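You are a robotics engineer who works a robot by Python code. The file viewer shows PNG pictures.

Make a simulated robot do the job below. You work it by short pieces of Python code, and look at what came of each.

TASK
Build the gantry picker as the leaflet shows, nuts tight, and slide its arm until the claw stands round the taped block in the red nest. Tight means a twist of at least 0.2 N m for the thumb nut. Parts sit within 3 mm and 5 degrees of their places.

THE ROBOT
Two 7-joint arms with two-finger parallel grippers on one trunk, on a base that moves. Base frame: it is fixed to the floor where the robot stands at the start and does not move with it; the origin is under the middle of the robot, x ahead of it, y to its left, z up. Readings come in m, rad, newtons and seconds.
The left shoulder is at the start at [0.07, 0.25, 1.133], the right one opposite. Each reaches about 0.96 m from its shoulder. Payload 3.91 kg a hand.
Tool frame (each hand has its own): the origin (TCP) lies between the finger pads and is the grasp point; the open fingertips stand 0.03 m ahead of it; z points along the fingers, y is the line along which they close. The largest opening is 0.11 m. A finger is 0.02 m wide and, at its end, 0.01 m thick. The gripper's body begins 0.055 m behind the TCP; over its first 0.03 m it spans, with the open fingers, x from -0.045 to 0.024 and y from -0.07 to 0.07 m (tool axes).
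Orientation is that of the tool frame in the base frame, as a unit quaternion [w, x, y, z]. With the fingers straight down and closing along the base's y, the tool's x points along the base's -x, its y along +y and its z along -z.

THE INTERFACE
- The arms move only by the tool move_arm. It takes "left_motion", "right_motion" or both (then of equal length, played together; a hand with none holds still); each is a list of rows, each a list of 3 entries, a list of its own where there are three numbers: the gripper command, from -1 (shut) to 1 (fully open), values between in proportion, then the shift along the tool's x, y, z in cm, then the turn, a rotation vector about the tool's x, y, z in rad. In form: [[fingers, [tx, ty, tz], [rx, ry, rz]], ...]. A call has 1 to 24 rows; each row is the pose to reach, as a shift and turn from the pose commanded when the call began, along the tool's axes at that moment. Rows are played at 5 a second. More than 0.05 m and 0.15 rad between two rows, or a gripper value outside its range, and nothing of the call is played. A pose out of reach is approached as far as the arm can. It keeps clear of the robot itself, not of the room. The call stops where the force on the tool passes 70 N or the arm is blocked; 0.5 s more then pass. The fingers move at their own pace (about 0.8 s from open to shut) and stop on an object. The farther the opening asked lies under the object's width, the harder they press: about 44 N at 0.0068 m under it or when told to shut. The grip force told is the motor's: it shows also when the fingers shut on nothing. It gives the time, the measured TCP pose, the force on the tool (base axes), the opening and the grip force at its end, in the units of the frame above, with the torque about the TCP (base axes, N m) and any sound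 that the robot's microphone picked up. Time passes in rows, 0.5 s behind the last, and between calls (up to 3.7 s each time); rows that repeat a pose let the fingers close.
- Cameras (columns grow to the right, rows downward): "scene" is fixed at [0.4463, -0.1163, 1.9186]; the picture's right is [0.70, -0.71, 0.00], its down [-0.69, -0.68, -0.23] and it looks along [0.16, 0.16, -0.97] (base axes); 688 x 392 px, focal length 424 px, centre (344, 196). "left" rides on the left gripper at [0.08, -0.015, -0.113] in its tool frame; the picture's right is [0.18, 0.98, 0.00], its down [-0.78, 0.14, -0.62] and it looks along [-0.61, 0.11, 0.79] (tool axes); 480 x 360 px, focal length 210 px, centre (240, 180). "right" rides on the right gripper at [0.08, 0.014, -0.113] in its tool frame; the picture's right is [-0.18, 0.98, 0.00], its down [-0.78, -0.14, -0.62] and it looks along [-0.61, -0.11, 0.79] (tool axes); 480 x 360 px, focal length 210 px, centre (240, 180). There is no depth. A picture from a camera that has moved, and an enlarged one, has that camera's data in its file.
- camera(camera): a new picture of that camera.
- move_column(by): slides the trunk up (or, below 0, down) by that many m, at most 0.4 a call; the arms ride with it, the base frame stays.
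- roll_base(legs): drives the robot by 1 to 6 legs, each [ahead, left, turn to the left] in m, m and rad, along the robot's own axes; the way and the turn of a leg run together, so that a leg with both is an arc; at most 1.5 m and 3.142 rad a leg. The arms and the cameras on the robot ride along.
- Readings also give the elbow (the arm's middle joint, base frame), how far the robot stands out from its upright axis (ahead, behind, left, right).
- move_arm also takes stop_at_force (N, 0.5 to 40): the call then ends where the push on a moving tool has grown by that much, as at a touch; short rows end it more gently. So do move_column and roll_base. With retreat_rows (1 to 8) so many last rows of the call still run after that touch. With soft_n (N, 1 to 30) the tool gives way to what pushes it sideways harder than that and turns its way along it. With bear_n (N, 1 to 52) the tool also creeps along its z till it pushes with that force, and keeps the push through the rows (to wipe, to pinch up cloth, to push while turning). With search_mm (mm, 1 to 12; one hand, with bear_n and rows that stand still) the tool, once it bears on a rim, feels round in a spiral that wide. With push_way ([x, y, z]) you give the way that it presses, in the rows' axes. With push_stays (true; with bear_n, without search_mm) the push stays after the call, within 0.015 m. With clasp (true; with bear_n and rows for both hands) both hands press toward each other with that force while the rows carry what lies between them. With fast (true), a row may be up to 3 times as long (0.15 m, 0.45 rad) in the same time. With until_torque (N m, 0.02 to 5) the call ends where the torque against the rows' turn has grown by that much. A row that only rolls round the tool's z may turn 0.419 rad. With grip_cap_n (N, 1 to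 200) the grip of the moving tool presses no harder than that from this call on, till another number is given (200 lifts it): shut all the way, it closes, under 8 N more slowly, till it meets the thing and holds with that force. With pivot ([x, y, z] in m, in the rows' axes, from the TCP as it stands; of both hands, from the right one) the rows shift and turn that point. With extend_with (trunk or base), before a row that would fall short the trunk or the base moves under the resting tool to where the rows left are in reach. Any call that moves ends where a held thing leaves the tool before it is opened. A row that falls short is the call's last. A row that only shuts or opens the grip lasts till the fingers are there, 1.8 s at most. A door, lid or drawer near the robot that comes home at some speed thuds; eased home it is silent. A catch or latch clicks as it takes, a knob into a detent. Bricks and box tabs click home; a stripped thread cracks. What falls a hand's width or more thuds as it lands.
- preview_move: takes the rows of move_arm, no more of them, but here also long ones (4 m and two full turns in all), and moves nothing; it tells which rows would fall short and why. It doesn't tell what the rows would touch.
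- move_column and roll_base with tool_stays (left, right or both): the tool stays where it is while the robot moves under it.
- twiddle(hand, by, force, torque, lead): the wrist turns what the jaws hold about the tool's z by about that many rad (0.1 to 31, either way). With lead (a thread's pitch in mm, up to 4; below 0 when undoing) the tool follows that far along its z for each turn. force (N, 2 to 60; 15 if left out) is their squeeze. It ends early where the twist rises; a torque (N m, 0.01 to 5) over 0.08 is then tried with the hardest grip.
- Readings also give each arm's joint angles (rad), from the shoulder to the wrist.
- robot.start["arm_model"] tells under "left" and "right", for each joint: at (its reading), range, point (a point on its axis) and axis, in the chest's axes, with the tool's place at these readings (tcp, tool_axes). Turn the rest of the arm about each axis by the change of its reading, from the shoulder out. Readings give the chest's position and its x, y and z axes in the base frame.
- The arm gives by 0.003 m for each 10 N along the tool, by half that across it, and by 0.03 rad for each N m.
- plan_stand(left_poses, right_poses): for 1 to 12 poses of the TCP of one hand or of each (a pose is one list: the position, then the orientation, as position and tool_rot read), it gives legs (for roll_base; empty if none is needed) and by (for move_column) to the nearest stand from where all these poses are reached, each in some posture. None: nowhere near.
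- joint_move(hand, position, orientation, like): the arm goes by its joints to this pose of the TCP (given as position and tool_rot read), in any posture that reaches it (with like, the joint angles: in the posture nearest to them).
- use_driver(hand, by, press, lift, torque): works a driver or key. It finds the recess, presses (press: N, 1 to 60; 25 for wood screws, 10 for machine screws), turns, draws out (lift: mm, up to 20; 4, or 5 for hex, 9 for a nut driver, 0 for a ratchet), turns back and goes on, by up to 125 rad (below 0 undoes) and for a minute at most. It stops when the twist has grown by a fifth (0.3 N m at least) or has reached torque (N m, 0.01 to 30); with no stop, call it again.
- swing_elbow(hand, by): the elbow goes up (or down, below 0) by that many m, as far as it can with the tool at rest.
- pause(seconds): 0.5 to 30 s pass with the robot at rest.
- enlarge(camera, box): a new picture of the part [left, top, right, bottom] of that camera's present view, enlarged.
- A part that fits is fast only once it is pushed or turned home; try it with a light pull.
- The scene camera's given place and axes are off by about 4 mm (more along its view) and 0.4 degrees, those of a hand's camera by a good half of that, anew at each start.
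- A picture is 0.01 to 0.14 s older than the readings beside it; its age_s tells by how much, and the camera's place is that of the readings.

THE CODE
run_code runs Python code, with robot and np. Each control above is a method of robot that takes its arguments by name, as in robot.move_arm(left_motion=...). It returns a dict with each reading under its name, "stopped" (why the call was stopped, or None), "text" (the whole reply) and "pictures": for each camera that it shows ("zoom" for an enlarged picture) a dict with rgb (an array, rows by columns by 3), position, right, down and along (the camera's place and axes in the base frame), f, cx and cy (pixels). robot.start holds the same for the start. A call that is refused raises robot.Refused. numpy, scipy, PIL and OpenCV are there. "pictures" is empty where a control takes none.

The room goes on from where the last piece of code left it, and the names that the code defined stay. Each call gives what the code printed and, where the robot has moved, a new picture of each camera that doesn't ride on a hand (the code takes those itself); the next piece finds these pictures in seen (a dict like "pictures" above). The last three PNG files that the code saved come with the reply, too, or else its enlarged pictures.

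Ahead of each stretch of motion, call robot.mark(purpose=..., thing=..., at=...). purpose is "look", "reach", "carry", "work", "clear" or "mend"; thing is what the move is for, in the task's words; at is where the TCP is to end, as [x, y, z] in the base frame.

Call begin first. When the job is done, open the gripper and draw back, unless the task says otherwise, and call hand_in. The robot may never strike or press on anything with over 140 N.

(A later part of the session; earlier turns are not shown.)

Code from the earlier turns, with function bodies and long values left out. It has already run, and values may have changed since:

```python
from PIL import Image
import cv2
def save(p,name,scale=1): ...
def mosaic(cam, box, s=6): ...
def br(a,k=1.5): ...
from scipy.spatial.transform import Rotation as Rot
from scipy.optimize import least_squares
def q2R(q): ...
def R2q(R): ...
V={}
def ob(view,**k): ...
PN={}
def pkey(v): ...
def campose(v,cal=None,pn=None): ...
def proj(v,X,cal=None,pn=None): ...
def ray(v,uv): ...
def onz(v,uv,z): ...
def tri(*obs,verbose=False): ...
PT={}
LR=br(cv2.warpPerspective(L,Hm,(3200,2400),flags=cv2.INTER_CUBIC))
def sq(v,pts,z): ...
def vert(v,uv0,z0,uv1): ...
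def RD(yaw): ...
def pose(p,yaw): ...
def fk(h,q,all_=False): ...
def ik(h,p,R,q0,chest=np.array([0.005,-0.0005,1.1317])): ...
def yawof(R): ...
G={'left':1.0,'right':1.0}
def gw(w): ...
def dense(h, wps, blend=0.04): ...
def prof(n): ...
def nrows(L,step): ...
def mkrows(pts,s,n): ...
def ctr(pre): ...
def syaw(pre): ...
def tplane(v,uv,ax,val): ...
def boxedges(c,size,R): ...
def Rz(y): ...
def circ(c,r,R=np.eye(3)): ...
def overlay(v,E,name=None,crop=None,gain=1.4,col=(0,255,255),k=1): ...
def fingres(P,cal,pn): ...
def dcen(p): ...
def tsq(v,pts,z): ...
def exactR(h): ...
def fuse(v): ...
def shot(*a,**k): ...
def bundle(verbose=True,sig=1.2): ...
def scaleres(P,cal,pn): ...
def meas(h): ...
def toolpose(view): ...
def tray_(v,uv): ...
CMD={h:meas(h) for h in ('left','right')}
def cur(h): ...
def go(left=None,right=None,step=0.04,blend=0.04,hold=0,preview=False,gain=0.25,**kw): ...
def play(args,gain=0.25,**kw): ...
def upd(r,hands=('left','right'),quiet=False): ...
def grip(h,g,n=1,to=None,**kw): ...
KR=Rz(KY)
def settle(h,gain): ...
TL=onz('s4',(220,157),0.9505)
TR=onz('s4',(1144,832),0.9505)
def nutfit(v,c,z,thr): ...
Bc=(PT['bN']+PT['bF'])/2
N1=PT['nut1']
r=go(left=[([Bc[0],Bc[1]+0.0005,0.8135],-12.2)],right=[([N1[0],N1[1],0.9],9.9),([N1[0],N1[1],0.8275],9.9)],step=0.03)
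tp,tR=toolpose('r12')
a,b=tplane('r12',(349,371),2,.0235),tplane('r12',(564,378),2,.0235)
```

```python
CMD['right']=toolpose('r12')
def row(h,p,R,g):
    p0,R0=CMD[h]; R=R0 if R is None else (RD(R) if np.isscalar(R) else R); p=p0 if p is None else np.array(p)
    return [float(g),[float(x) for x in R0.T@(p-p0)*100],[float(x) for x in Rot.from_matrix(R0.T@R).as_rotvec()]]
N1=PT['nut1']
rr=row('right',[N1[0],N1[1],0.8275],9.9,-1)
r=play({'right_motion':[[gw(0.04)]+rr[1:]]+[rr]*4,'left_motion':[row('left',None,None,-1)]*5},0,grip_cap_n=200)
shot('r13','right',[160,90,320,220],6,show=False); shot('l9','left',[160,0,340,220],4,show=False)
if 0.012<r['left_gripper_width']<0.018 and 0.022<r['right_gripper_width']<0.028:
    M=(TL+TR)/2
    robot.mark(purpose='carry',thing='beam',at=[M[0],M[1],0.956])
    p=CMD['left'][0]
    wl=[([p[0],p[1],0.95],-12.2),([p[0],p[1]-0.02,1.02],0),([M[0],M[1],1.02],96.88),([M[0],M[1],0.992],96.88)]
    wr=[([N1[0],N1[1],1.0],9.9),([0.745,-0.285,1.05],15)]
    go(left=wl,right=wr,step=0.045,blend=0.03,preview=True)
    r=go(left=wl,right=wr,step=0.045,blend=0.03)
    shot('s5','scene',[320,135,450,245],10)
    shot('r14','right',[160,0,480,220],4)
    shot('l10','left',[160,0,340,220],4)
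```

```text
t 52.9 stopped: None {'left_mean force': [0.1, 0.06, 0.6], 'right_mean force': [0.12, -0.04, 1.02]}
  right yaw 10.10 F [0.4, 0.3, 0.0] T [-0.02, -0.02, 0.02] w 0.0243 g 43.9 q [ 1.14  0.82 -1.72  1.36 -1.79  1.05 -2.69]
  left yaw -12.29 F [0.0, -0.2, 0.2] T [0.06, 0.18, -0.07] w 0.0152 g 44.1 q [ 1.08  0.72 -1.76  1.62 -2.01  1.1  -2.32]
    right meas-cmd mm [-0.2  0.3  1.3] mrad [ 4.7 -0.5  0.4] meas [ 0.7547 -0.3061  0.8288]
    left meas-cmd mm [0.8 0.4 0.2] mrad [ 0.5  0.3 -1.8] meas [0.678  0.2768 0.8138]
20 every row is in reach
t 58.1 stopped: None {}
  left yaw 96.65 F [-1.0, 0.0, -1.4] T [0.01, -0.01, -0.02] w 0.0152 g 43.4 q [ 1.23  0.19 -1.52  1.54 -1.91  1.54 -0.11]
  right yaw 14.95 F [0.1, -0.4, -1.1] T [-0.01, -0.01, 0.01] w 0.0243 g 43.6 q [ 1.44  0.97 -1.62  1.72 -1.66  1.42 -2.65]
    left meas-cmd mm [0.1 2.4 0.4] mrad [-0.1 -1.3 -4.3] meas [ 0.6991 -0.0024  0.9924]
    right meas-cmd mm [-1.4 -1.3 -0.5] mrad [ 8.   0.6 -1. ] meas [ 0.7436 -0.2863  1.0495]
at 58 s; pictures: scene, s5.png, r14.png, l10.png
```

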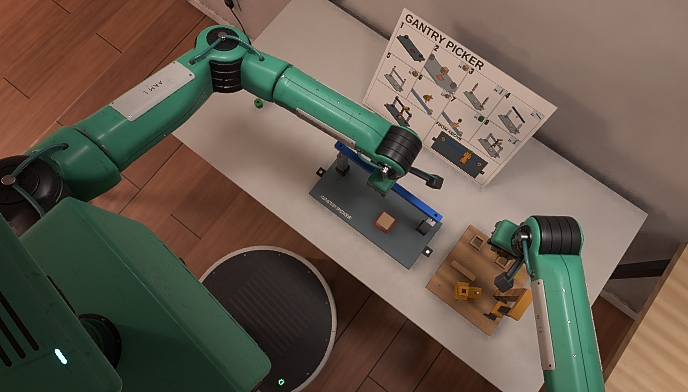

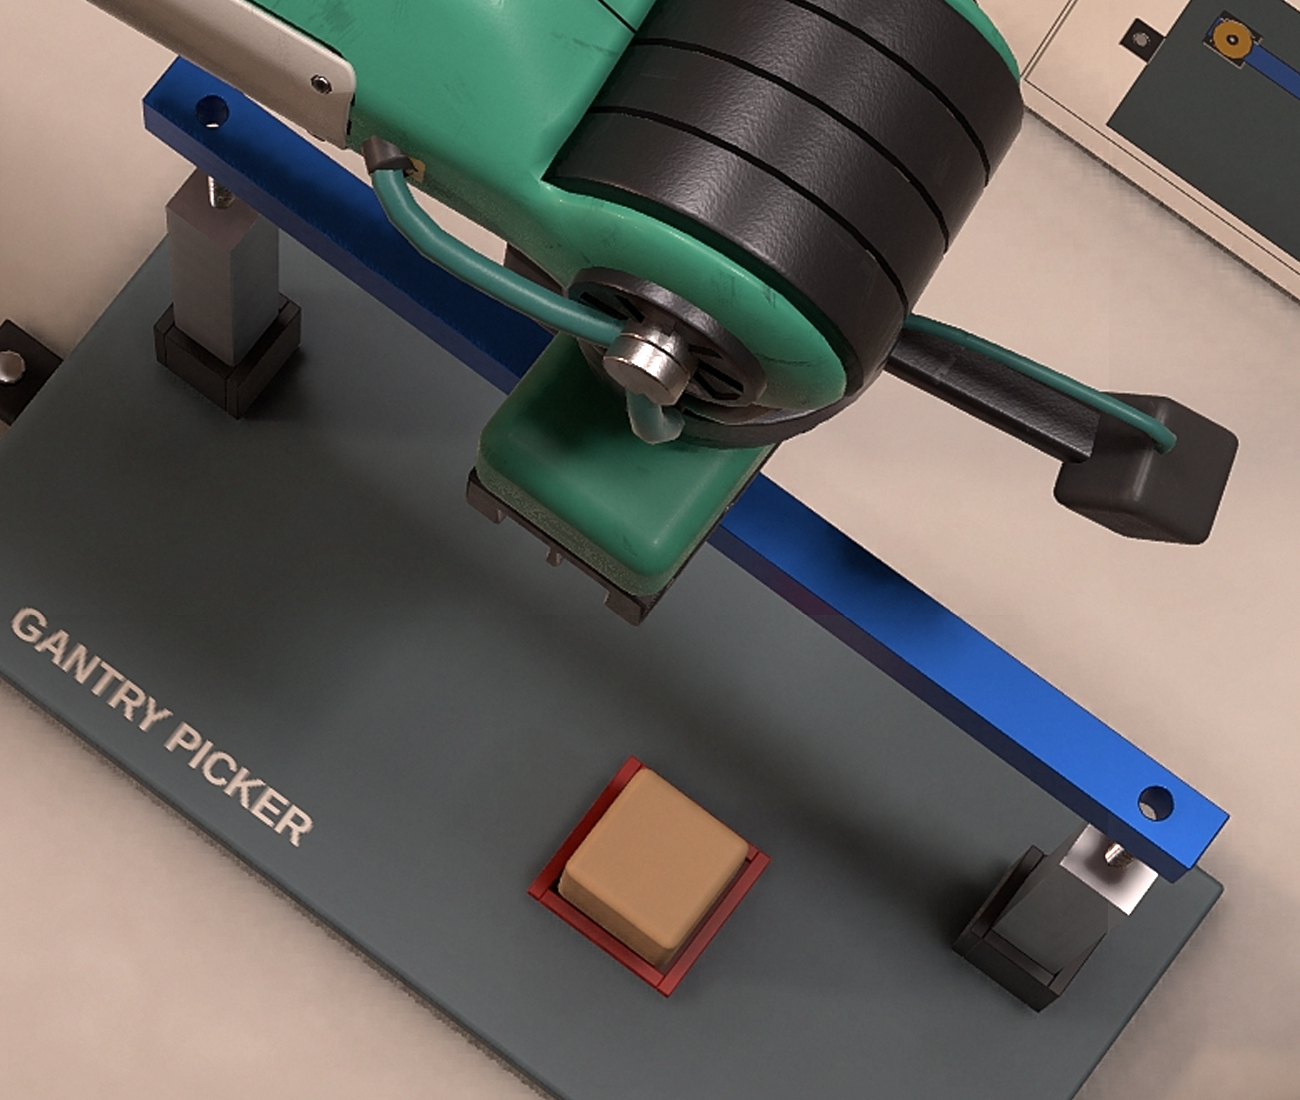

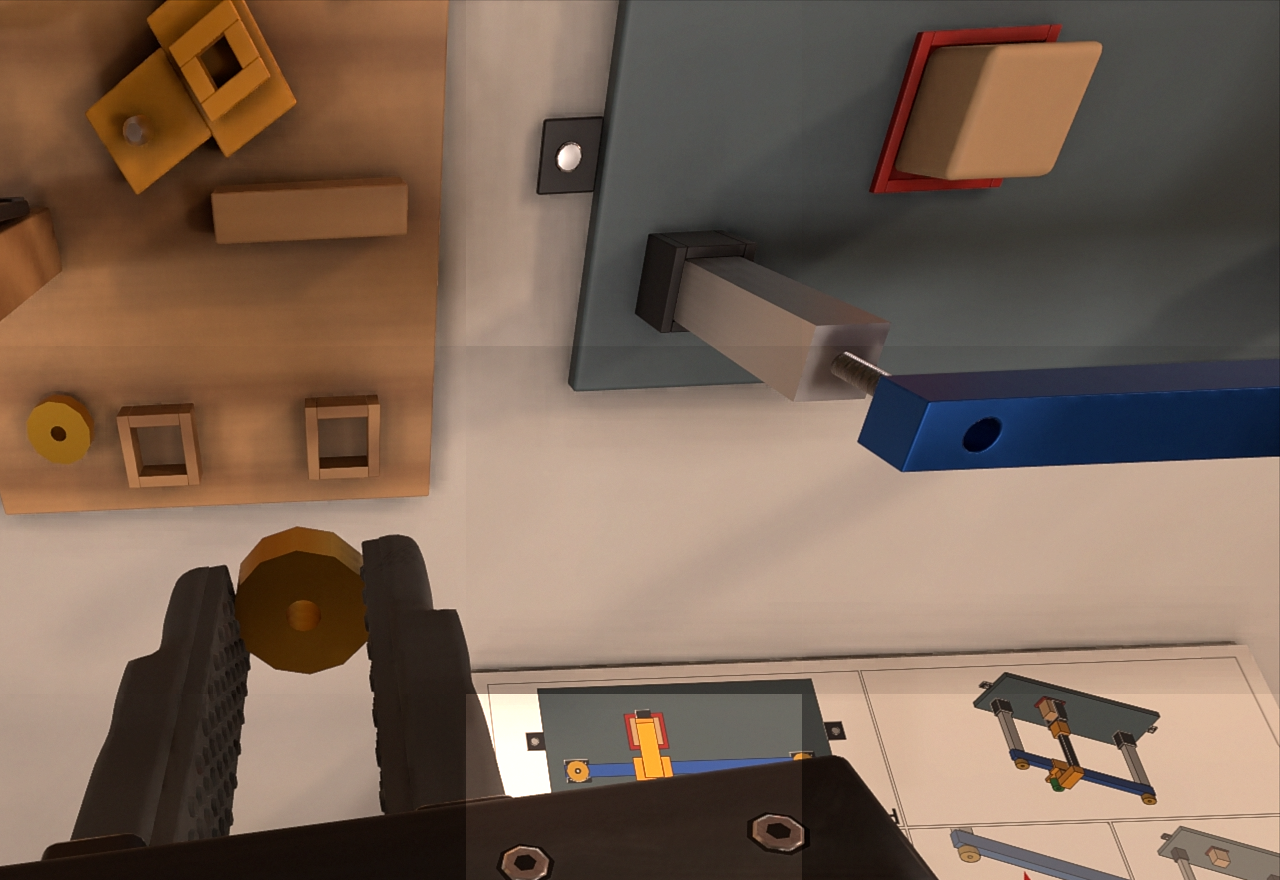

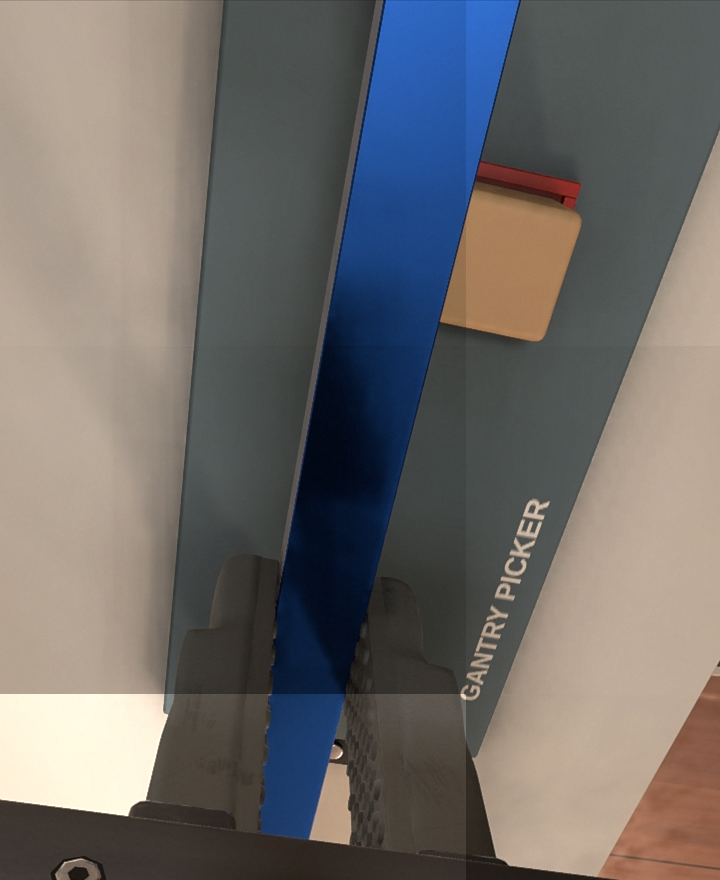

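```python
ob('r14',qNR=(816,326),qFR=(793,401),qNL=(890,323),scR=(568,156),nut2=(58.5,433.5),tFL=(429,495),hbFR=(130,488),haFL=(367,477),nNR=(921,33),nFR=(875,193),nNL=(1062,24),
   ctL=(137,195),ctR=(86,113),crFL=(225,157),hR=(982,435),eN=(929,402),eF=(903,471),pFR=(575,391))
ob('s4',qNL=(1060,863)); ob('s5',hR=(1156,803),eN=(1191,869),eF=(1230,817))
ob('l10',pFL=(164,712),pNL=(477,757),nNR=(582,186))
bundle()
TL=onz('s4',(220,157),0.951); TR=onz('s4',(1144,832),0.951)
print(PT['hR'],PT['eN'],PT['eF'],PT['qNR'],TL,TR)
hR=PT['hR']; zc=toolpose('l10')[0][2]-0.0143; hL=onz('s5',(212,111),2*zc-hR[2]); print(zc,hL,np.linalg.norm(hL-hR))
print('R off',KR.T@(hR-TR)*1e3,'L off',KR.T@(hL-TL)*1e3)
print(vert('r14',(929,402),PT['eN'][2],(882,376)))
print(toolpose('l10')[0],CMD['left'][0])
print('nut in tool',tplane('r14',(304,615),2,0.0232))
```

```text
scene [ 1.5077 -3.2468 -4.679   0.9145 -6.2085  2.4029]
left [ 0.6042 -1.2017 -3.8657  4.9196  4.4316 -3.9775]
right [ 3.323   0.2373 -0.1616  1.8437 -1.9599  3.416 ]
r11 rms 1.56 [('haFL', np.float64(5.8))]
r14 rms 57.52 [('hbFR', np.float64(178.6)), ('haFL', np.float64(166.3))]
[ 0.7147 -0.1362  0.978 ] [ 0.7087 -0.1519  0.9781] [ 0.7238 -0.1503  0.9786] [ 0.7058 -0.1509  0.9219] [0.6826 0.1297 0.951 ] [ 0.7152 -0.1394  0.951 ]
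0.9782694606191343 [0.6828 0.1321 0.9786] 0.2702406415100803
R off [-0.1117  3.1915 26.952 ] L off [ 0.4454  2.3356 27.5869]
(array([ 0.7087, -0.152 ,  0.9781]), array([ 0.7085, -0.1519,  0.9589]))
[ 0.6992 -0.0026  0.9926] [ 0.6991 -0.0024  0.9921]
nut in tool [0.0003 0.0003 0.0232]
at 58 s; pictures: none, as the robot has not moved
```

```python
ob('r14',hbFR=(309,479),haFL=(198,485)); bundle()
p=CMD['left'][0]+KR@[-0.0002,-0.0028,0]; Rn=Rz(0.12)@CMD['left'][1]
r=go(left=[([p[0],p[1],0.989],Rn),([p[0],p[1],0.948],)],step=0.005,blend=0.001,stop_at_force=9)
shot('s6','scene',[320,135,450,245],8)
shot('r15','right',[300,40,480,140],6);
```

```text
scene [ 1.517  -3.2534 -4.6918  0.9137 -6.2137  2.3631]
left [ 0.5994 -1.2015 -3.8563  4.9304  4.4642 -3.9984]
right [ 3.3082  0.2278 -0.1725  1.7884 -1.8763  3.3394]
t 61.0 stopped: stopped in row 12 (left hand): the force on the tool changed by as much as was asked; the commanded pose now lies on the row's line, as far along as the tool got {'stopped in row 12 (left hand)': "the force on the tool changed by as much as was asked; the commanded pose now lies on the row's line, as far along as the tool got"}
  left yaw 97.06 F [-0.7, -0.7, 0.4] T [-0.1, -0.01, -0.01] w 0.0152 g 44.0 q [ 1.19  0.18 -1.55  1.49 -1.94  1.49 -0.12]
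    left meas-cmd mm [-0.  -0.8  7.7] mrad [-0.9 -0.4  6. ] meas [ 0.6992 -0.006   0.9557]
at 61 s; pictures: scene, s6.png, r15.png
```

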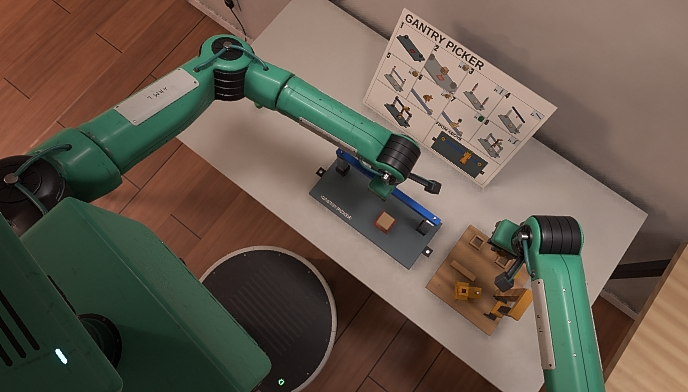

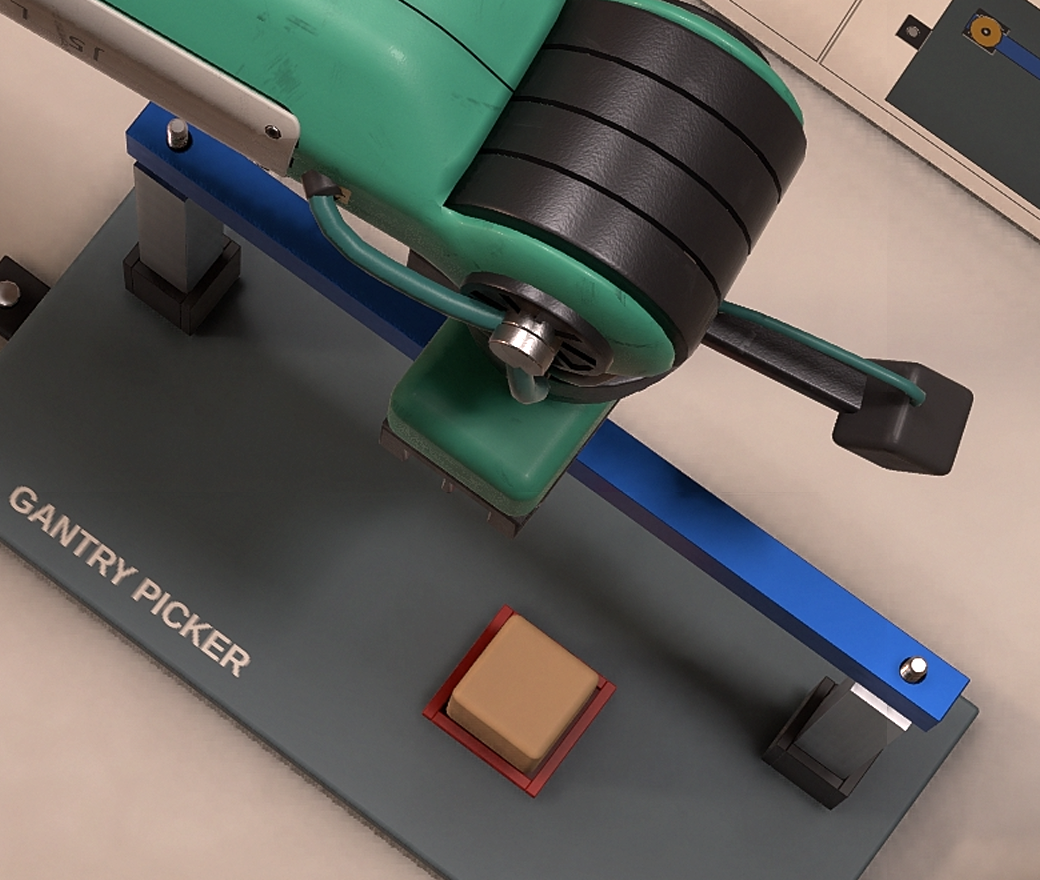

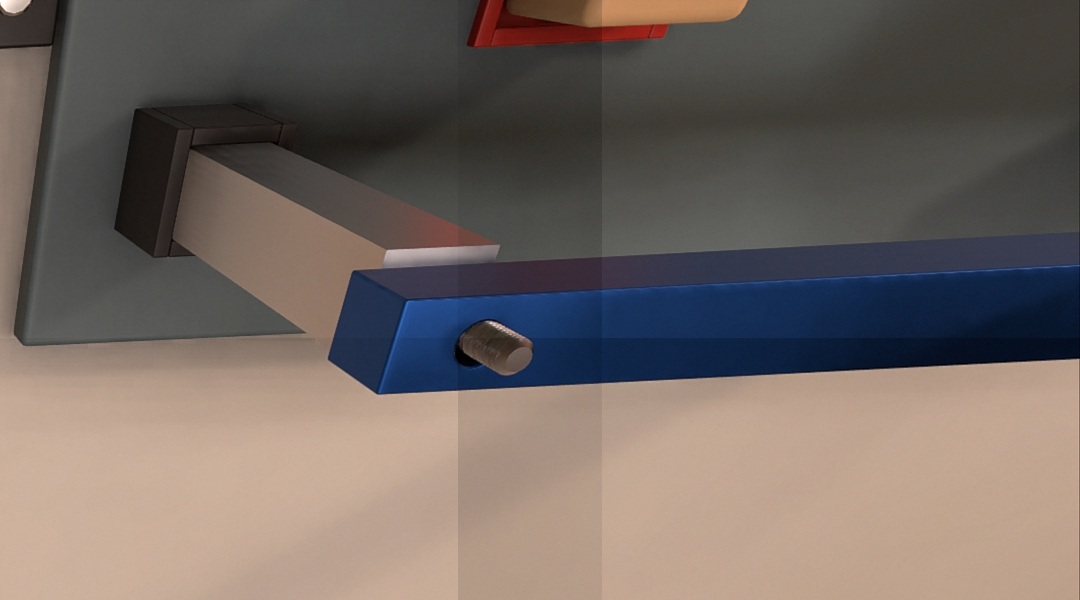

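```python
robot.mark(purpose='clear',thing='beam',at=[0.656,0.443,0.9])
r=grip('left',gw(0.04)); settle('left',1)
TR=tri(('s6',(918,664)),('r15',(518,360)),verbose=True); print(TR)
Gp=PT['green']; print(Gp)
p=CMD['left'][0]; q=CMD['right'][0]
r=go(left=[([p[0],p[1],1.03],),([Gp[0],Gp[1]-0.1,1.03],25),([Gp[0],Gp[1],0.9],6.8)],step=0.048,blend=0.04)
robot.mark(purpose='carry',thing='first thumb nut',at=[TR[0],TR[1],0.984])
r=go(right=[([TR[0],TR[1],1.03],15),([TR[0],TR[1],1.005],15)],step=0.04,blend=0.02)
shot('r16','right',[170,90,310,200],7,gain=1.8);
```

```text
t 62.1 stopped: None {'left_mean force': [-0.06, -0.04, -0.04], 'right_mean force': [0.07, -0.17, -0.34]}
  left yaw 97.06 F [0.7, -0.4, -0.3] T [0.02, 0.04, -0.01] w 0.0399 g 0.0 q [ 1.19  0.18 -1.55  1.49 -1.94  1.49 -0.12]
    left meas-cmd mm [-0.2  0.2 -0.1] mrad [ 1.4  0.9 -0.2] meas [ 0.6989 -0.0057  0.9556]
    left meas-cmd mm [-0.2  0.2 -0.1] mrad [ 1.4  0.9 -0.2] meas [ 0.6989 -0.0057  0.9556]
miss mm [np.float64(0.15), np.float64(0.15)]
[ 0.7158 -0.1396  0.9527]
[0.6552 0.4437 0.7989]
t 66.5 stopped: None {}
  left yaw 6.77 F [0.5, -0.9, -0.1] T [0.04, -0.01, 0.02] w 0.0399 g 0.1 q [ 1.14  1.12 -1.67  1.78 -1.88  1.14 -2.29]
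    left meas-cmd mm [ 0.3 -1.8 -0.6] mrad [ 1.6  0.8 -0.4] meas [0.6555 0.4419 0.8994]
t 69.1 stopped: None {}
  right yaw 14.93 F [-0.4, -0.4, -0.3] T [0.02, 0.0, 0.04] w 0.0243 g 44.3 q [ 1.38  0.73 -1.66  1.78 -1.76  1.38 -2.32]
    right meas-cmd mm [ 0.4 -0.4  1.2] mrad [ 5.3  3.3 -1. ] meas [ 0.7162 -0.14    1.0062]
at 69 s; pictures: scene, r16.png
```

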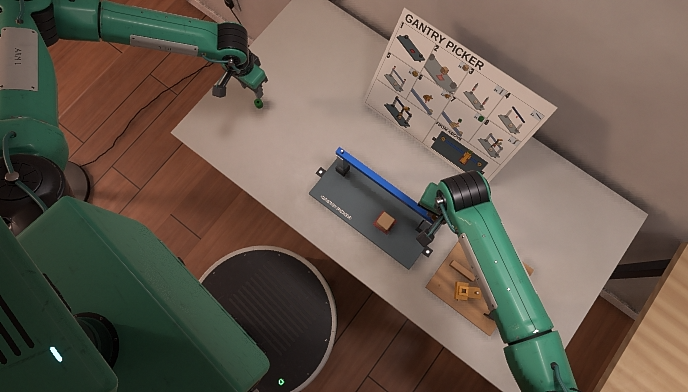

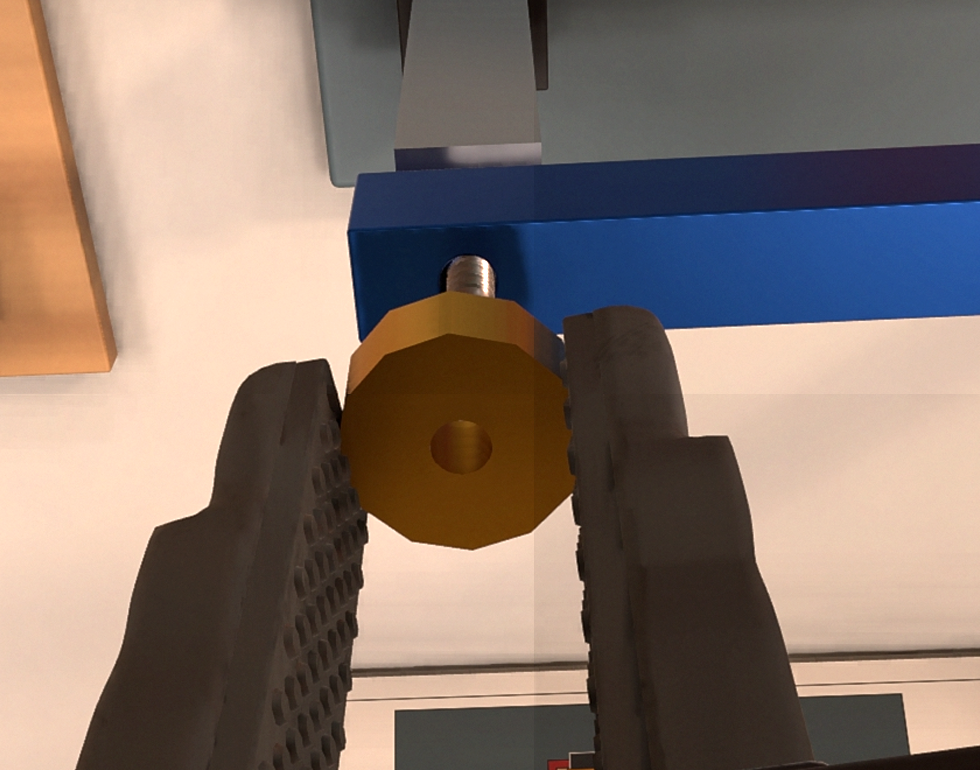

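```python
ob('r16',fN=(347,231),fF=(360,341),fB=(358,174),q2NR=(394,149),q2NL=(541,143),tFL=(110,372),RFL=(549,90))
ob('r15',fN=(406,301),fF=(379,394),fB=(353,271),q2NR=(387,250),q2NL=(499,245),stR=(518,360))
ob('s6',fN=(938,718),fF=(970,678),q2NR=(904,731),q2NL=(849,690),stR=(918,664))
bundle()
TR=PT['stR']; print(TR,PT['fN'],PT['fF'],PT['fB'],PT['q2NR'],PT['q2NL'])
tp,tR=toolpose('r16'); print(tp,tR[:,2],CMD['right'][0],CMD['right'][1][:,2])
nt=tplane('r16',(461.5,446),2,0.0232); print(nt, tplane('r16',(449,333),2,0.0232),tplane('r16',(472,550),2,0.0232),tplane('r16',(453,291),2,0.0334))
nb=tp+tR@(nt+[0,0,.0102]); print(nb, (nb-TR)*1e3)
overlay('r16',circ([TR[0],TR[1],PT['fN'][2]],.003)+circ(TR,.003),'o.png',crop=[330,180,630,400],k=3);
```

```text
scene [ 1.3159 -2.9979 -4.6617  1.1241 -6.0672  2.1985]
left [ 0.5866 -1.1908 -3.8473  5.0544  4.5789 -4.0618]
right [ 3.3824  0.273  -0.181   2.0658 -2.2772  3.0365]
[ 0.7157 -0.1396  0.9519] [ 0.7105 -0.1555  0.9407] [ 0.7258 -0.1535  0.941 ] [ 0.7104 -0.1555  0.921 ] [ 0.7066 -0.1507  0.9208] [ 0.7044 -0.1307  0.9204]
[ 0.7164 -0.1404  1.0063] [-0.0035  0.0042 -1.    ] [ 0.7159 -0.1397  1.0053] [-0.0008  0.0053 -1.    ]
[0.0003 0.0002 0.0232] [0.0136 0.0015 0.0232] [-0.0132 -0.0012  0.0232] [0.0134 0.0017 0.0334]
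[ 0.7159 -0.1402  0.9729] [ 0.2039 -0.5463 21.0352]
at 69 s; pictures: o.png
```

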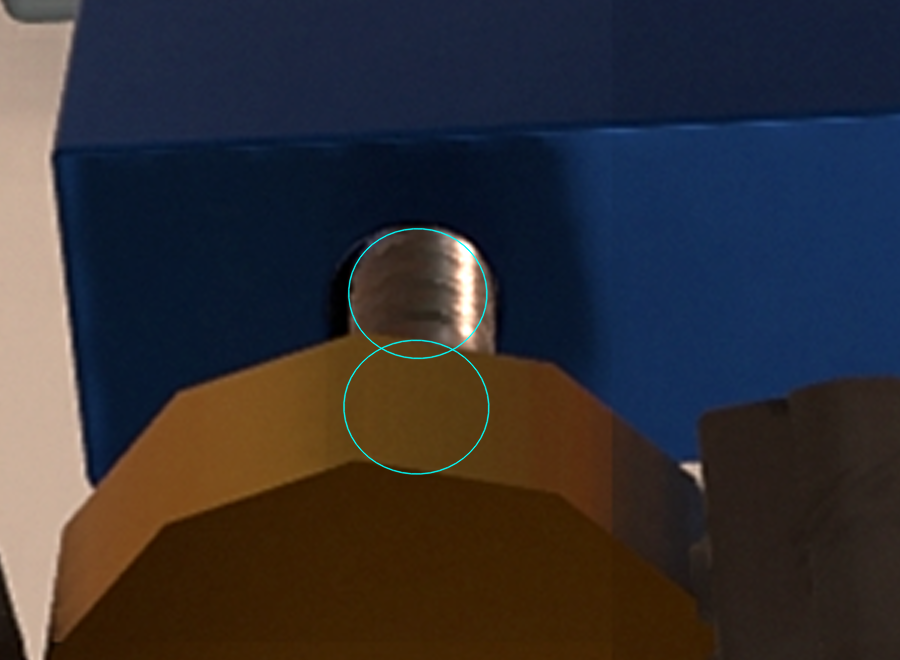

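```python
CMD['right']=toolpose('r16')
t=TR+[0,0.0002,0]-RD(15)@[0.0003,0.0002,0]
r=go(right=[([t[0],t[1],0.995],15),([t[0],t[1],0.978],15)],step=0.004,blend=0.002,stop_at_force=4)
shot('r17','right',[170,90,310,200],7,gain=1.8)
# unwrap the stud along its axis in an earlier close view
v='r8'; c=(PT['bbNR']+PT['bbFL'])/2; zs=np.arange(0.918,0.953,0.00004); an=np.radians(np.linspace(100,260,160))
X=np.stack([c[0]+.003*np.cos(an)[None]+0*zs[:,None],c[1]+.003*np.sin(an)[None]+0*zs[:,None],zs[:,None]+0*an[None]],-1); uv=(proj(v,X)-.5).astype(np.float32)
U=cv2.remap(V[v]['rgb'],uv[...,0],uv[...,1],cv2.INTER_CUBIC); Image.fromarray(br(U,2).transpose(1,0,2)).save('u.png')
g=U[150:750].astype(float).mean(2); g-=cv2.GaussianBlur(g,(1,0),0,sigmaY=40); F=abs(np.fft.rfft(g,4096,axis=0)).mean(1); fr=np.fft.rfftfreq(4096,0.04); print(1/fr[F.argmax()])
```

```text
t 71.3 stopped: stopped in row 9 (right hand): the force on the tool changed by as much as was asked; the commanded pose now lies on the row's line, as far along as the tool got {'stopped in row 9 (right hand)': "the force on the tool changed by as much as was asked; the commanded pose now lies on the row's line, as far along as the tool got"}
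  right yaw 14.82 F [-0.2, 0.2, 0.3] T [0.03, 0.08, 0.0] w 0.0243 g 43.4 q [ 1.35  0.72 -1.68  1.77 -1.79  1.36 -2.32]
    right meas-cmd mm [-0.9 -1.2  6.8] mrad [-1.5  0.4 -0.8] meas [ 0.7152 -0.1407  0.9848]
0.9990243902439024
at 71 s; pictures: scene, r17.png, u.png
```

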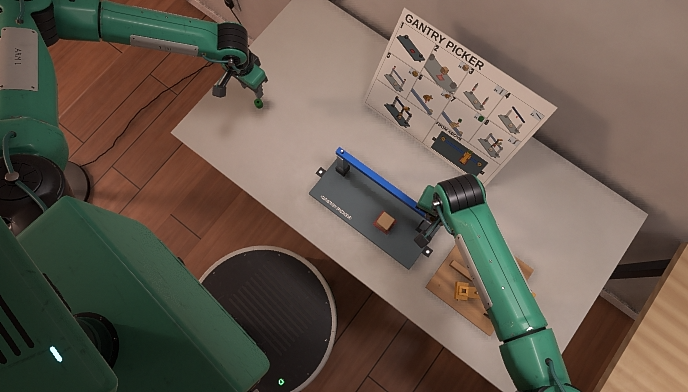

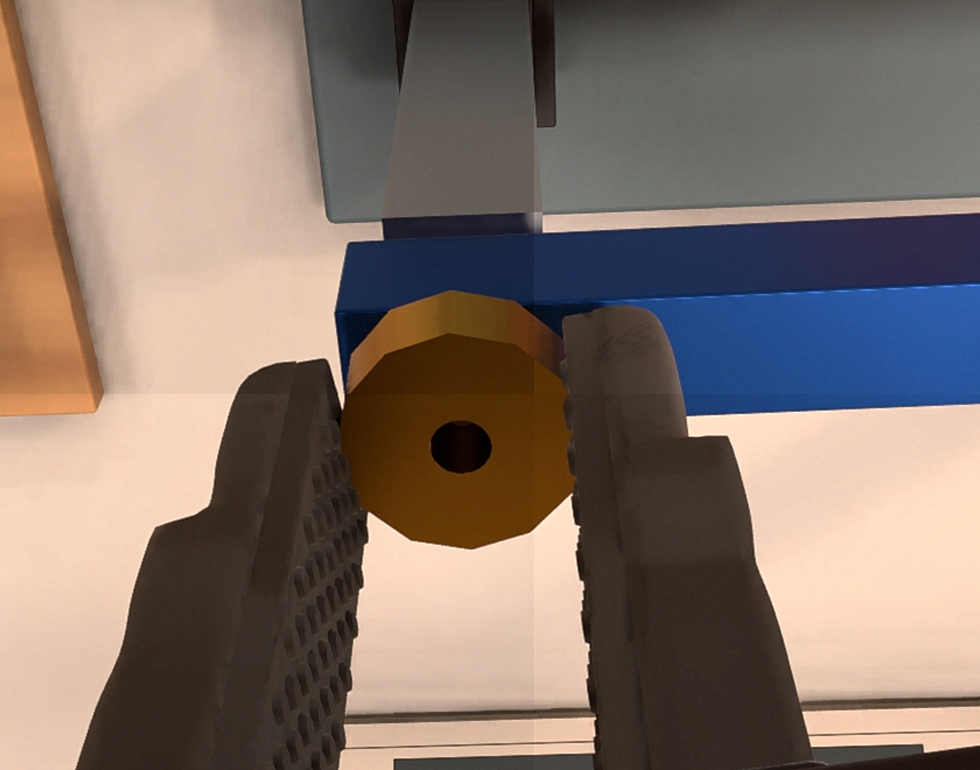

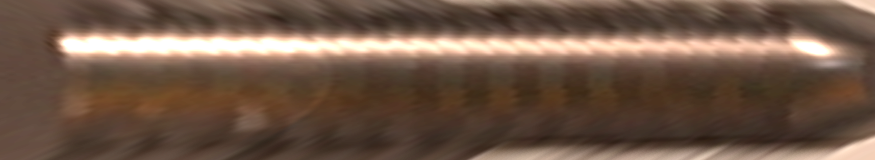

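```python
def register(view,sig=1.2,**k):
    v=V[view]; key=pkey(v); X=np.array([PT[n] for n in k]); uv=np.array(list(k.values()),float)
    f=lambda x: np.r_[((proj(v,X,None,{key:x})-uv)/sig).ravel(),x/[.0005,.0005,.0005,.001,.001,.001]]
    s=least_squares(f,np.zeros(6),x_scale=1e-3); PN[key]=s.x; print('reg',(s.x*1e3).round(2),'res',(s.fun[:-6]*sig).round(1))
    return toolpose(view)
tp,tR=register('r17',fN=(335,313),fB=(347,243),q2NR=(382,219),q2NL=(543,212),tFL=(95,413),RFL=(555,126))
print(tp,tR[:,2],(tp+tR@[0.0003,0.0002,0.0334]-TR)*1e3)
print([l for l in r['text'].split('\n') if 'allow' in l])
```

```text
reg [ 0.74 -0.21 -0.19 -1.46  0.23  0.23] res [-2.   0.1 -0.9  0.6  2.8 -2.2  1.6 -1.3 -0.1  0.6 -1.   3.5]
[ 0.715 -0.14   0.985] [ 0.0011 -0.0011 -1.    ] [-0.9948 -0.2873 -0.2807]
["right joints allow a turn about the tool's z of: [5.411, -0.698]"]
at 71 s; pictures: none, as the robot has not moved
```

```python
robot.mark(purpose='work',thing='first thumb nut',at=[TR[0],TR[1],0.974])
d=[float(x) for x in CMD['right'][1].T@[0.0009,0.0004,0]*100]
rows=[[-1,d,[0,0,0]]]*3+[[-1,d,[0,0,0.4*i]] for i in range(1,13)]
r=play({'right_motion':rows},bear_n=5)
shot('r18','right',[150,70,330,210],6,gain=1.8);
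```

```text
t 75.2 stopped: None {}
  right yaw 100.07 F [-2.4, -0.9, 4.0] T [-0.12, 0.16, 0.02] w 0.0243 g 43.7 q [ 0.98  0.68 -1.19  1.76 -2.02  1.64  2.37]
    right meas-cmd mm [-0.6  0.6 -1.3] mrad [-1.9 -0.6  3.2] meas [ 0.7155 -0.1397  0.9835]
at 75 s; pictures: scene, r18.png
```

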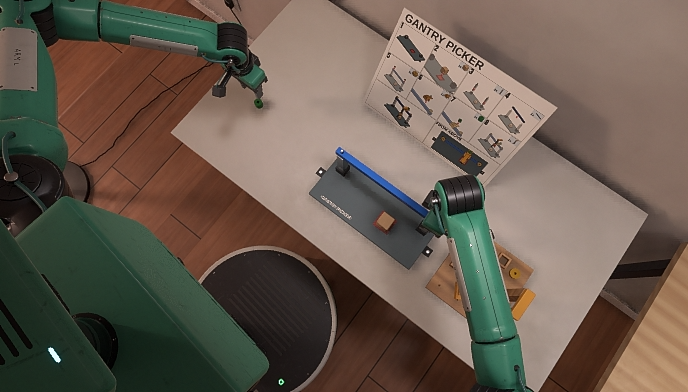

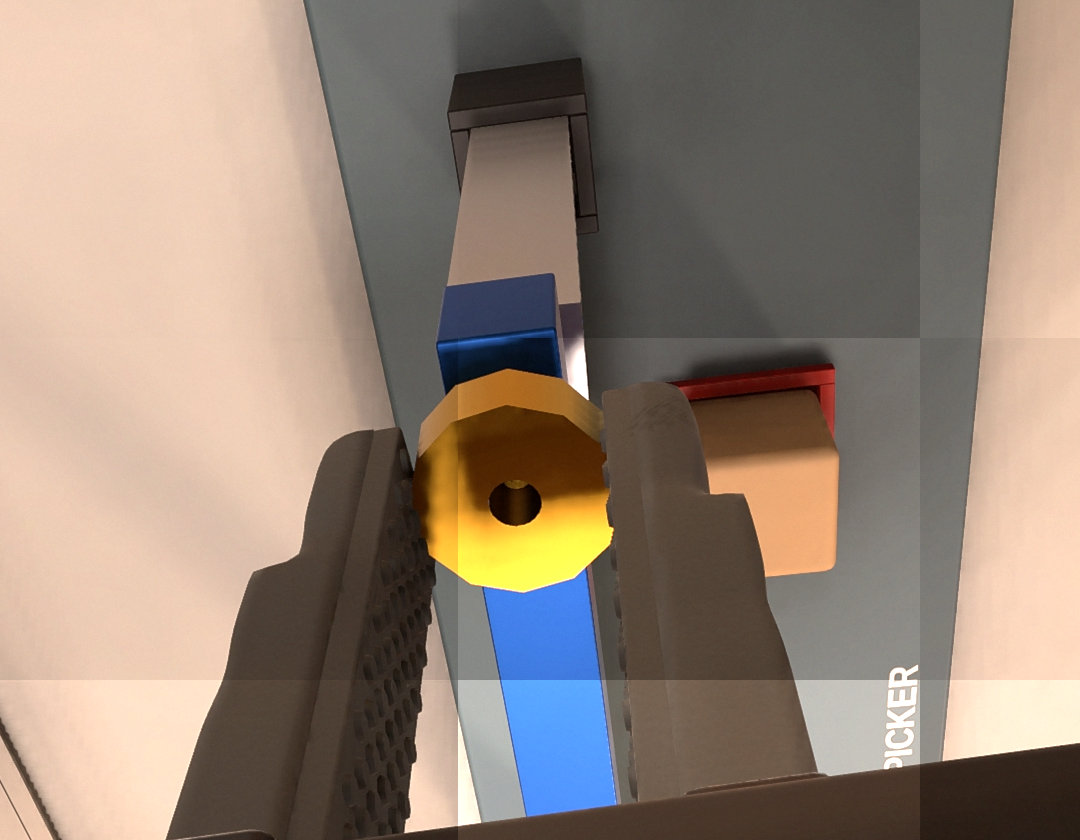

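```python
r=upd(robot.twiddle(hand='right',by=28,force=15,torque=0.3,lead=1.0),['right']); settle('right',1); G['right']=gw(r['right_gripper_width'])
shot('r19','right',[150,70,330,210],6,gain=1.8);
```

```text
t 130.2 stopped: the twist at the wrist rose to the torque asked for {'left_mean force': [0.08, -0.07, 0.08], 'right_mean force': [-0.22, 0.16, 0.18], 'fingers rolled': 20.63, 'strokes': 9}
  right yaw 173.35 F [-0.5, 0.2, -0.9] T [-0.02, 0.02, -0.01] w 0.0383 g 0.1 q [ 0.98  0.68 -1.19  1.78 -2.02  1.63  1.1 ]
    right meas-cmd mm [-1.4  0.2  1.3] mrad [  -5.3   -5.7 1279.3] meas [ 0.714  -0.1396  0.9848]
at 130 s; pictures: scene, r19.png
```

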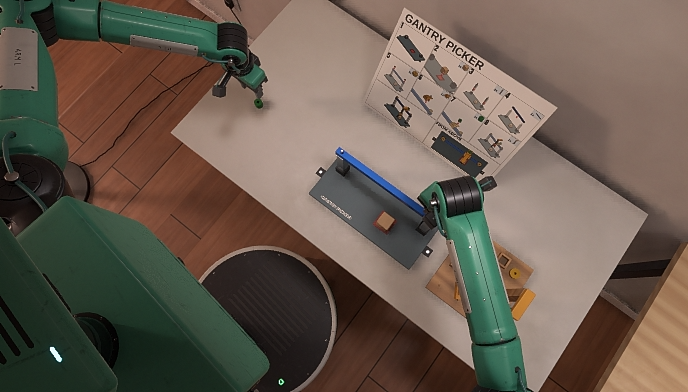

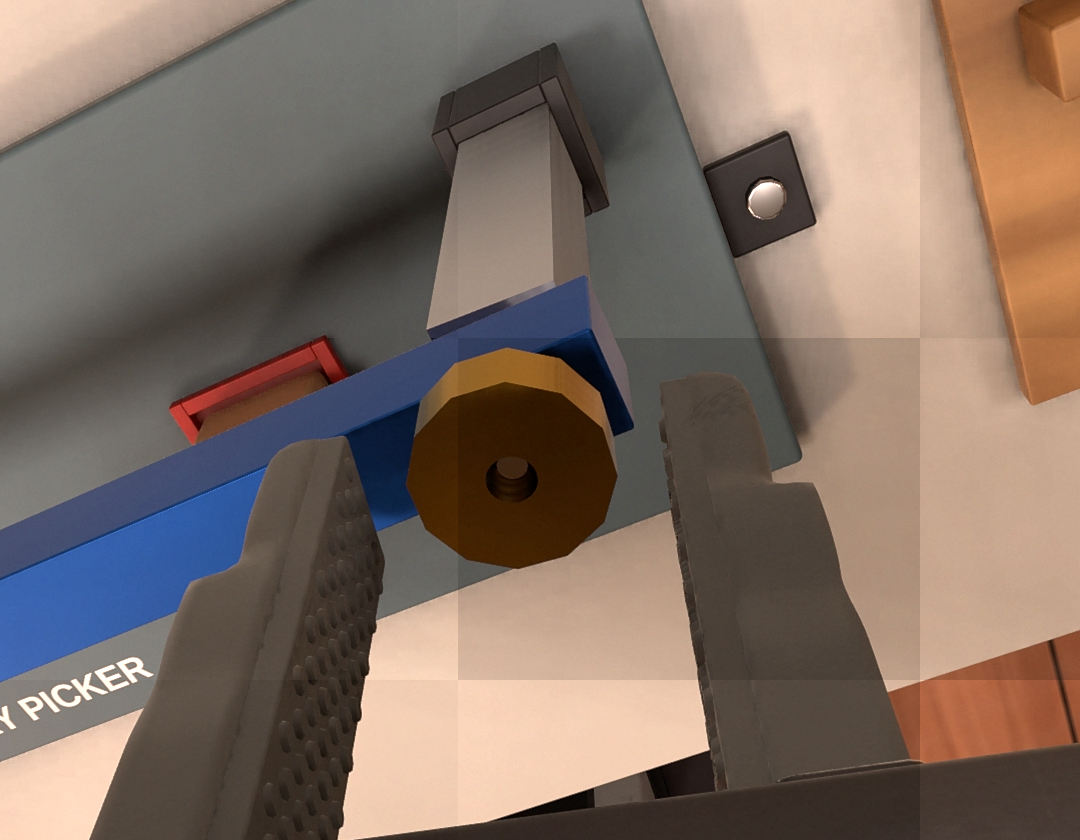

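```python
print(r['text'])
tp,tR=register('r19',RFL=(431,134),RFR=(554,76),RNR=(609,205),scR=(766,199),nFL=(170,406),nFR=(326,337),tNL=(1035,405)); print(tp,tR[:,2])
for n in ['fN','fF']: print(n,proj('r19',PT[n]))
def onaxis(v,uv,c):
    p,d=ray(v,uv); t=((c-p)[:2]@d[:2])/(d[:2]@d[:2]); return p+t*d
print('fF',onaxis('r19',(591,329),PT['fF']),'fN',onaxis('r19',(634,427),PT['fN']))
a=onaxis('r19',(512,479),TR); print('nut top',a,'stud',onaxis('r19',(511,466),TR))
for z in (a[2],0.951,0.956): print(z,np.linalg.norm(onz('r19',(406,481),z)-onz('r19',(618,476),z)),onz('r19',(512,479),z))
shot('s7','scene',[405,190,465,240],14)
shot('r19z','right',[210,110,265,170],14,gain=2.5);
```

```text
time_s: 130.2
left_position: [0.6552, 0.4428, 0.8986]
left_tool_rot: [0.0, -0.059, 0.998, 0.0]
left_force: [0.3, -0.2, 0.8]
left_mean force: [0.08, -0.07, 0.08]
left_ft_torque: [0.0, 0.0, 0.01]
left_gripper_width: 0.0399
left_grip_force: 0.0
left_joint angles: [1.143, 1.124, -1.672, 1.78, -1.878, 1.14, -2.288]
left_elbow: [0.3917, 0.6519, 1.2526]
right_position: [0.7132, -0.1402, 0.9841]
right_tool_rot: [0.001, 0.998, -0.058, 0.005]
right_force: [-0.5, 0.2, -0.9]
right_mean force: [-0.22, 0.16, 0.18]
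right_ft_torque: [-0.02, 0.02, -0.01]
right_gripper_width: 0.0383
right_grip_force: 0.1
right_joint angles: [0.984, 0.684, -1.194, 1.777, -2.023, 1.634, 1.105]
right_elbow: [0.4909, -0.4395, 1.1592]
trunk travel left (down, up): [-0.766, 0.174]
robot x, y, heading: [0.1502, 0.0499, 0.0]
stands out: [0.67, 0.29, 0.678, 0.569]
chest position: [0.1532, 0.0491, 1.33]
chest axes: [[1.0, -0.0002, -0.0035], [0.0002, 1.0, -0.0007], [0.0035, 0.0007, 1.0]]
fingers rolled: 20.63
strokes: 9
stopped: the twist at the wrist rose to the torque asked for
reg [ 0.56  0.33  0.76 -0.72 -0.52  0.88] res [ 0.4  0.2  2.1 -0.7  0.3 -0.3  1.7 -0.4  1.2 -0.3 -1.7  1.2 -4.1  1. ]
[ 0.7131 -0.1398  0.9844] [ 0.0098 -0.0015 -1.    ]
fN [631.2239 417.2382]
fF [587.3997 320.4269]
fF [ 0.7257 -0.1539  0.9439] fN [ 0.7105 -0.1557  0.9437]
nut top [ 0.7155 -0.1402  0.9584] stud [ 0.7156 -0.14    0.9551]
0.9584375989077386 0.026773615576041014 [ 0.7155 -0.1402  0.9584]
0.951 0.028195019683063656 [ 0.7116 -0.1388  0.951 ]
0.956 0.02723946660427117 [ 0.7142 -0.1397  0.956 ]
at 130 s; pictures: s7.png, r19z.png
```

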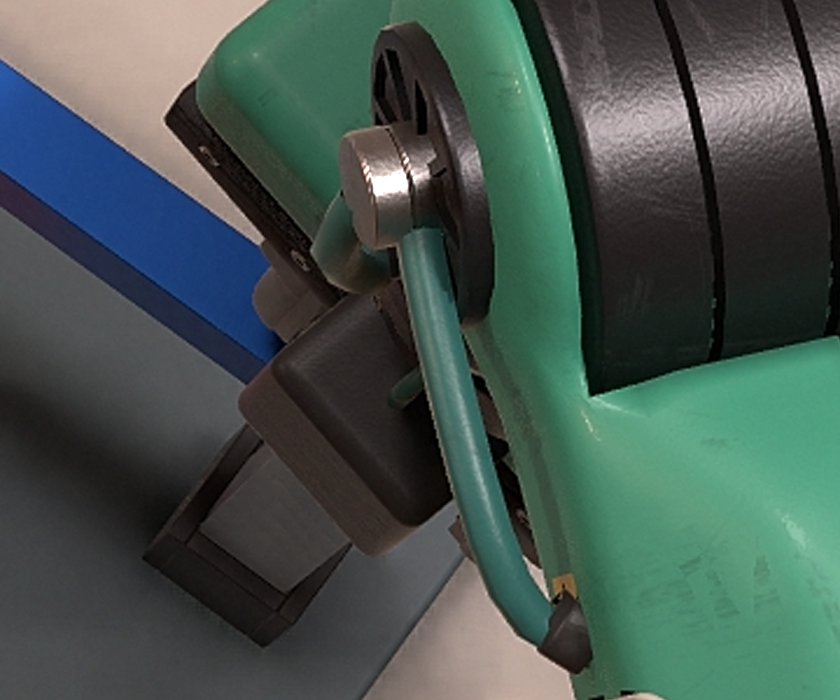

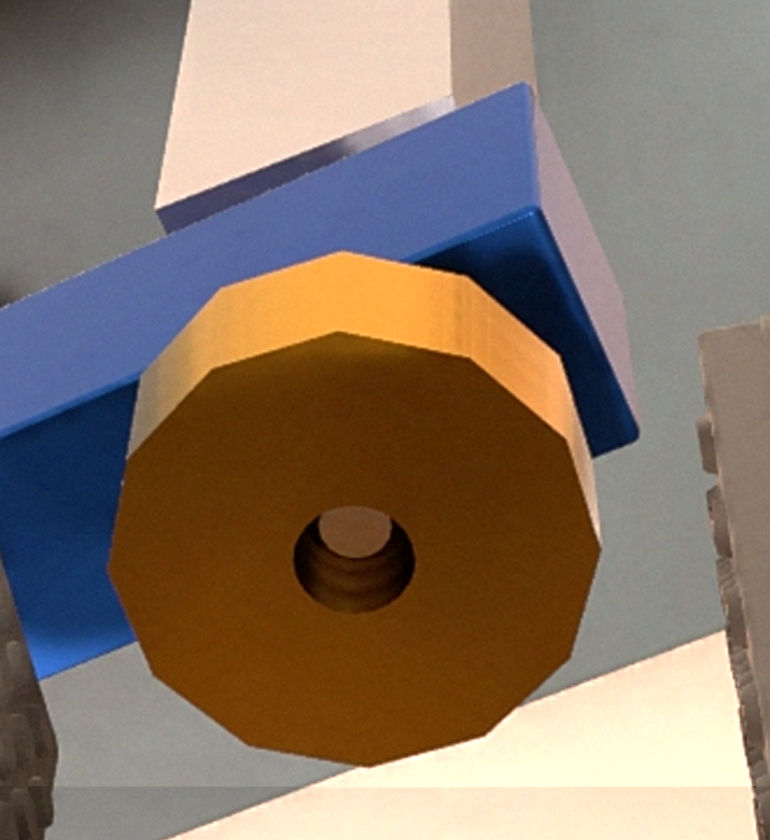

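```python
shot('s8','scene',[320,135,450,245],8)
def blue_edges(v,vs,z=0.941):
    im=V[v]['rgb'].astype(np.float32); out=[]
    M0=(ctr('L')+ctr('R'))/2
    us=np.arange(-0.02,0.02,0.00005)
    for w in vs:
        X=np.array([[M0[0],M0[1],z]+KR@[u,w+dw,0] for dw in np.linspace(-.002,.002,9) for u in us]).reshape(9,-1,3); uv=(proj(v,X)-.5).astype(np.float32)
        S=cv2.remap(im,uv[...,0],uv[...,1],cv2.INTER_LINEAR).mean(0)
        g=np.linalg.norm(S[8:]-S[:-8],axis=1); uu=us[4:-4]
        out.append([uu[m][g[m].argmax()]*1e3 for m in (uu<-0.011,(uu>-0.010)&(uu<-0.003),uu>0.003)])
    return np.array(out).T
vs=[0.1,0.08,0.06,-0.04,-0.06,-0.08,-0.095]
print(blue_edges('s6',vs)); print(blue_edges('s8',vs))
for z in (0.9205,0.9235): print(z,onz('r19z',(155,211),z),onz('r19z',(453,96),z),np.linalg.norm(onz('r19z',(155,211),z)-onz('r19z',(453,96),z)))
print(np.linalg.norm(PT['q2NR']-PT['q2NL']))
nv=[(340,331),(469,358),(565,436),(601,547),(570,659),(486,736),(369,767),(247,745),(153,676),(108,568),(126,459),(211,368)]
for z in (0.9555,0.9584):
    P=np.array([onz('r19z',u,z) for u in nv]); print(z,P.mean(0),np.linalg.norm(P-P.mean(0),axis=1)*1e3)
```

```text
[[-12.85 -12.8  -12.55 -11.75 -11.6  -11.45 -11.4 ]
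 [ -8.05  -7.8   -7.7   -6.6   -6.45  -6.3   -6.15]
 [  7.95  13.05  15.05   8.95   9.2    9.35   9.5 ]]
[[-13.6  -13.5  -13.3  -12.7  -12.55 -12.4  -12.2 ]
 [ -8.5   -8.45  -8.2   -7.5   -7.3   -7.2   -7.15]
 [  7.25   7.4    7.5    8.1    8.35   8.5    8.55]]
0.9205 [ 0.7231 -0.1286  0.9205] [ 0.7247 -0.1489  0.9205] 0.020325377354280683
0.9235 [ 0.7242 -0.1292  0.9235] [ 0.7258 -0.1492  0.9235] 0.01998287727687081
0.020109236565247518
0.9555 [ 0.7138 -0.1396  0.9555] [13.6072 13.5839 13.7005 13.6528 13.709  13.7179 13.6576 13.6826 13.7298 13.6279 13.6822 13.666 ]
0.9584 [ 0.7154 -0.1401  0.9584] [13.3313 13.3085 13.4227 13.376  13.4311 13.4398 13.3807 13.4052 13.4515 13.3516 13.4048 13.3889]
at 130 s; pictures: s8.png
```

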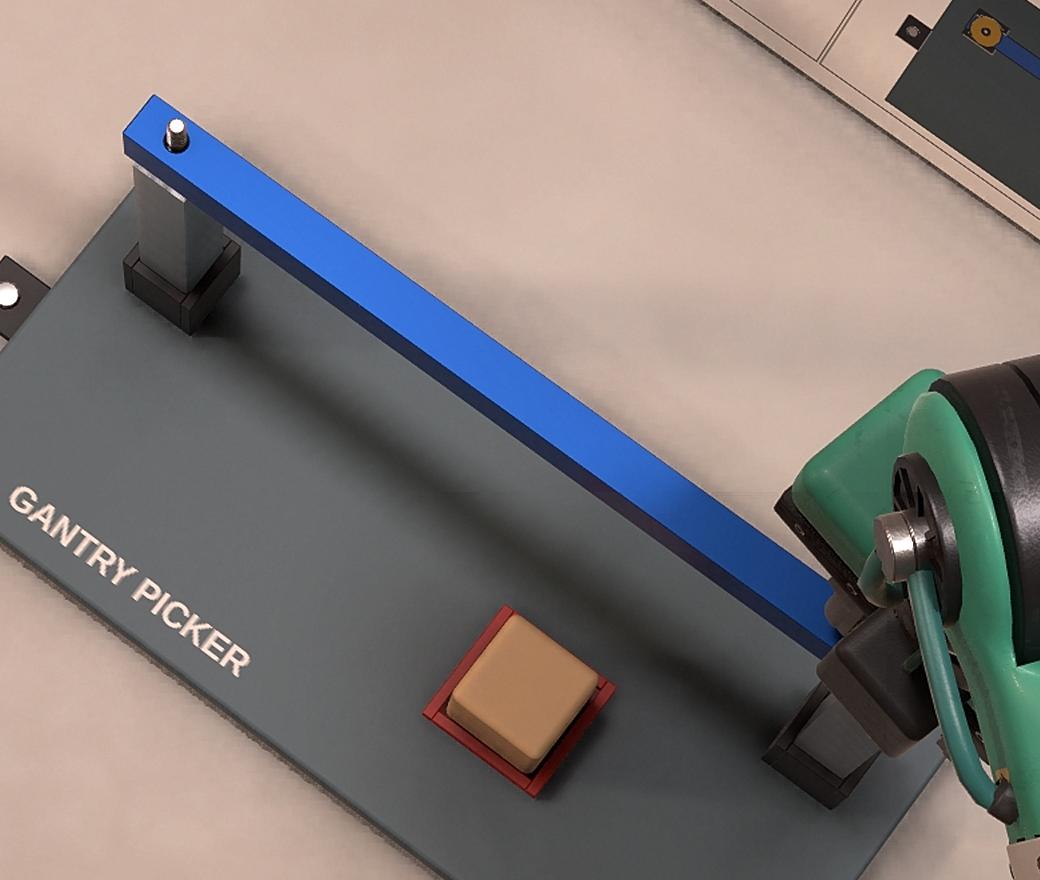

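```python
a=cv2.resize(LR[1480:1660,1310:1490],None,fx=4,fy=4,interpolation=cv2.INTER_CUBIC); b=cv2.resize(LR[1860:2040,1000:1180],None,fx=4,fy=4,interpolation=cv2.INTER_CUBIC)
Image.fromarray(np.hstack([a,b])).save('a.png')
shot('l11','left',[0,0,480,220],3);
```

```text
at 130 s; pictures: a.png, l11.png
```

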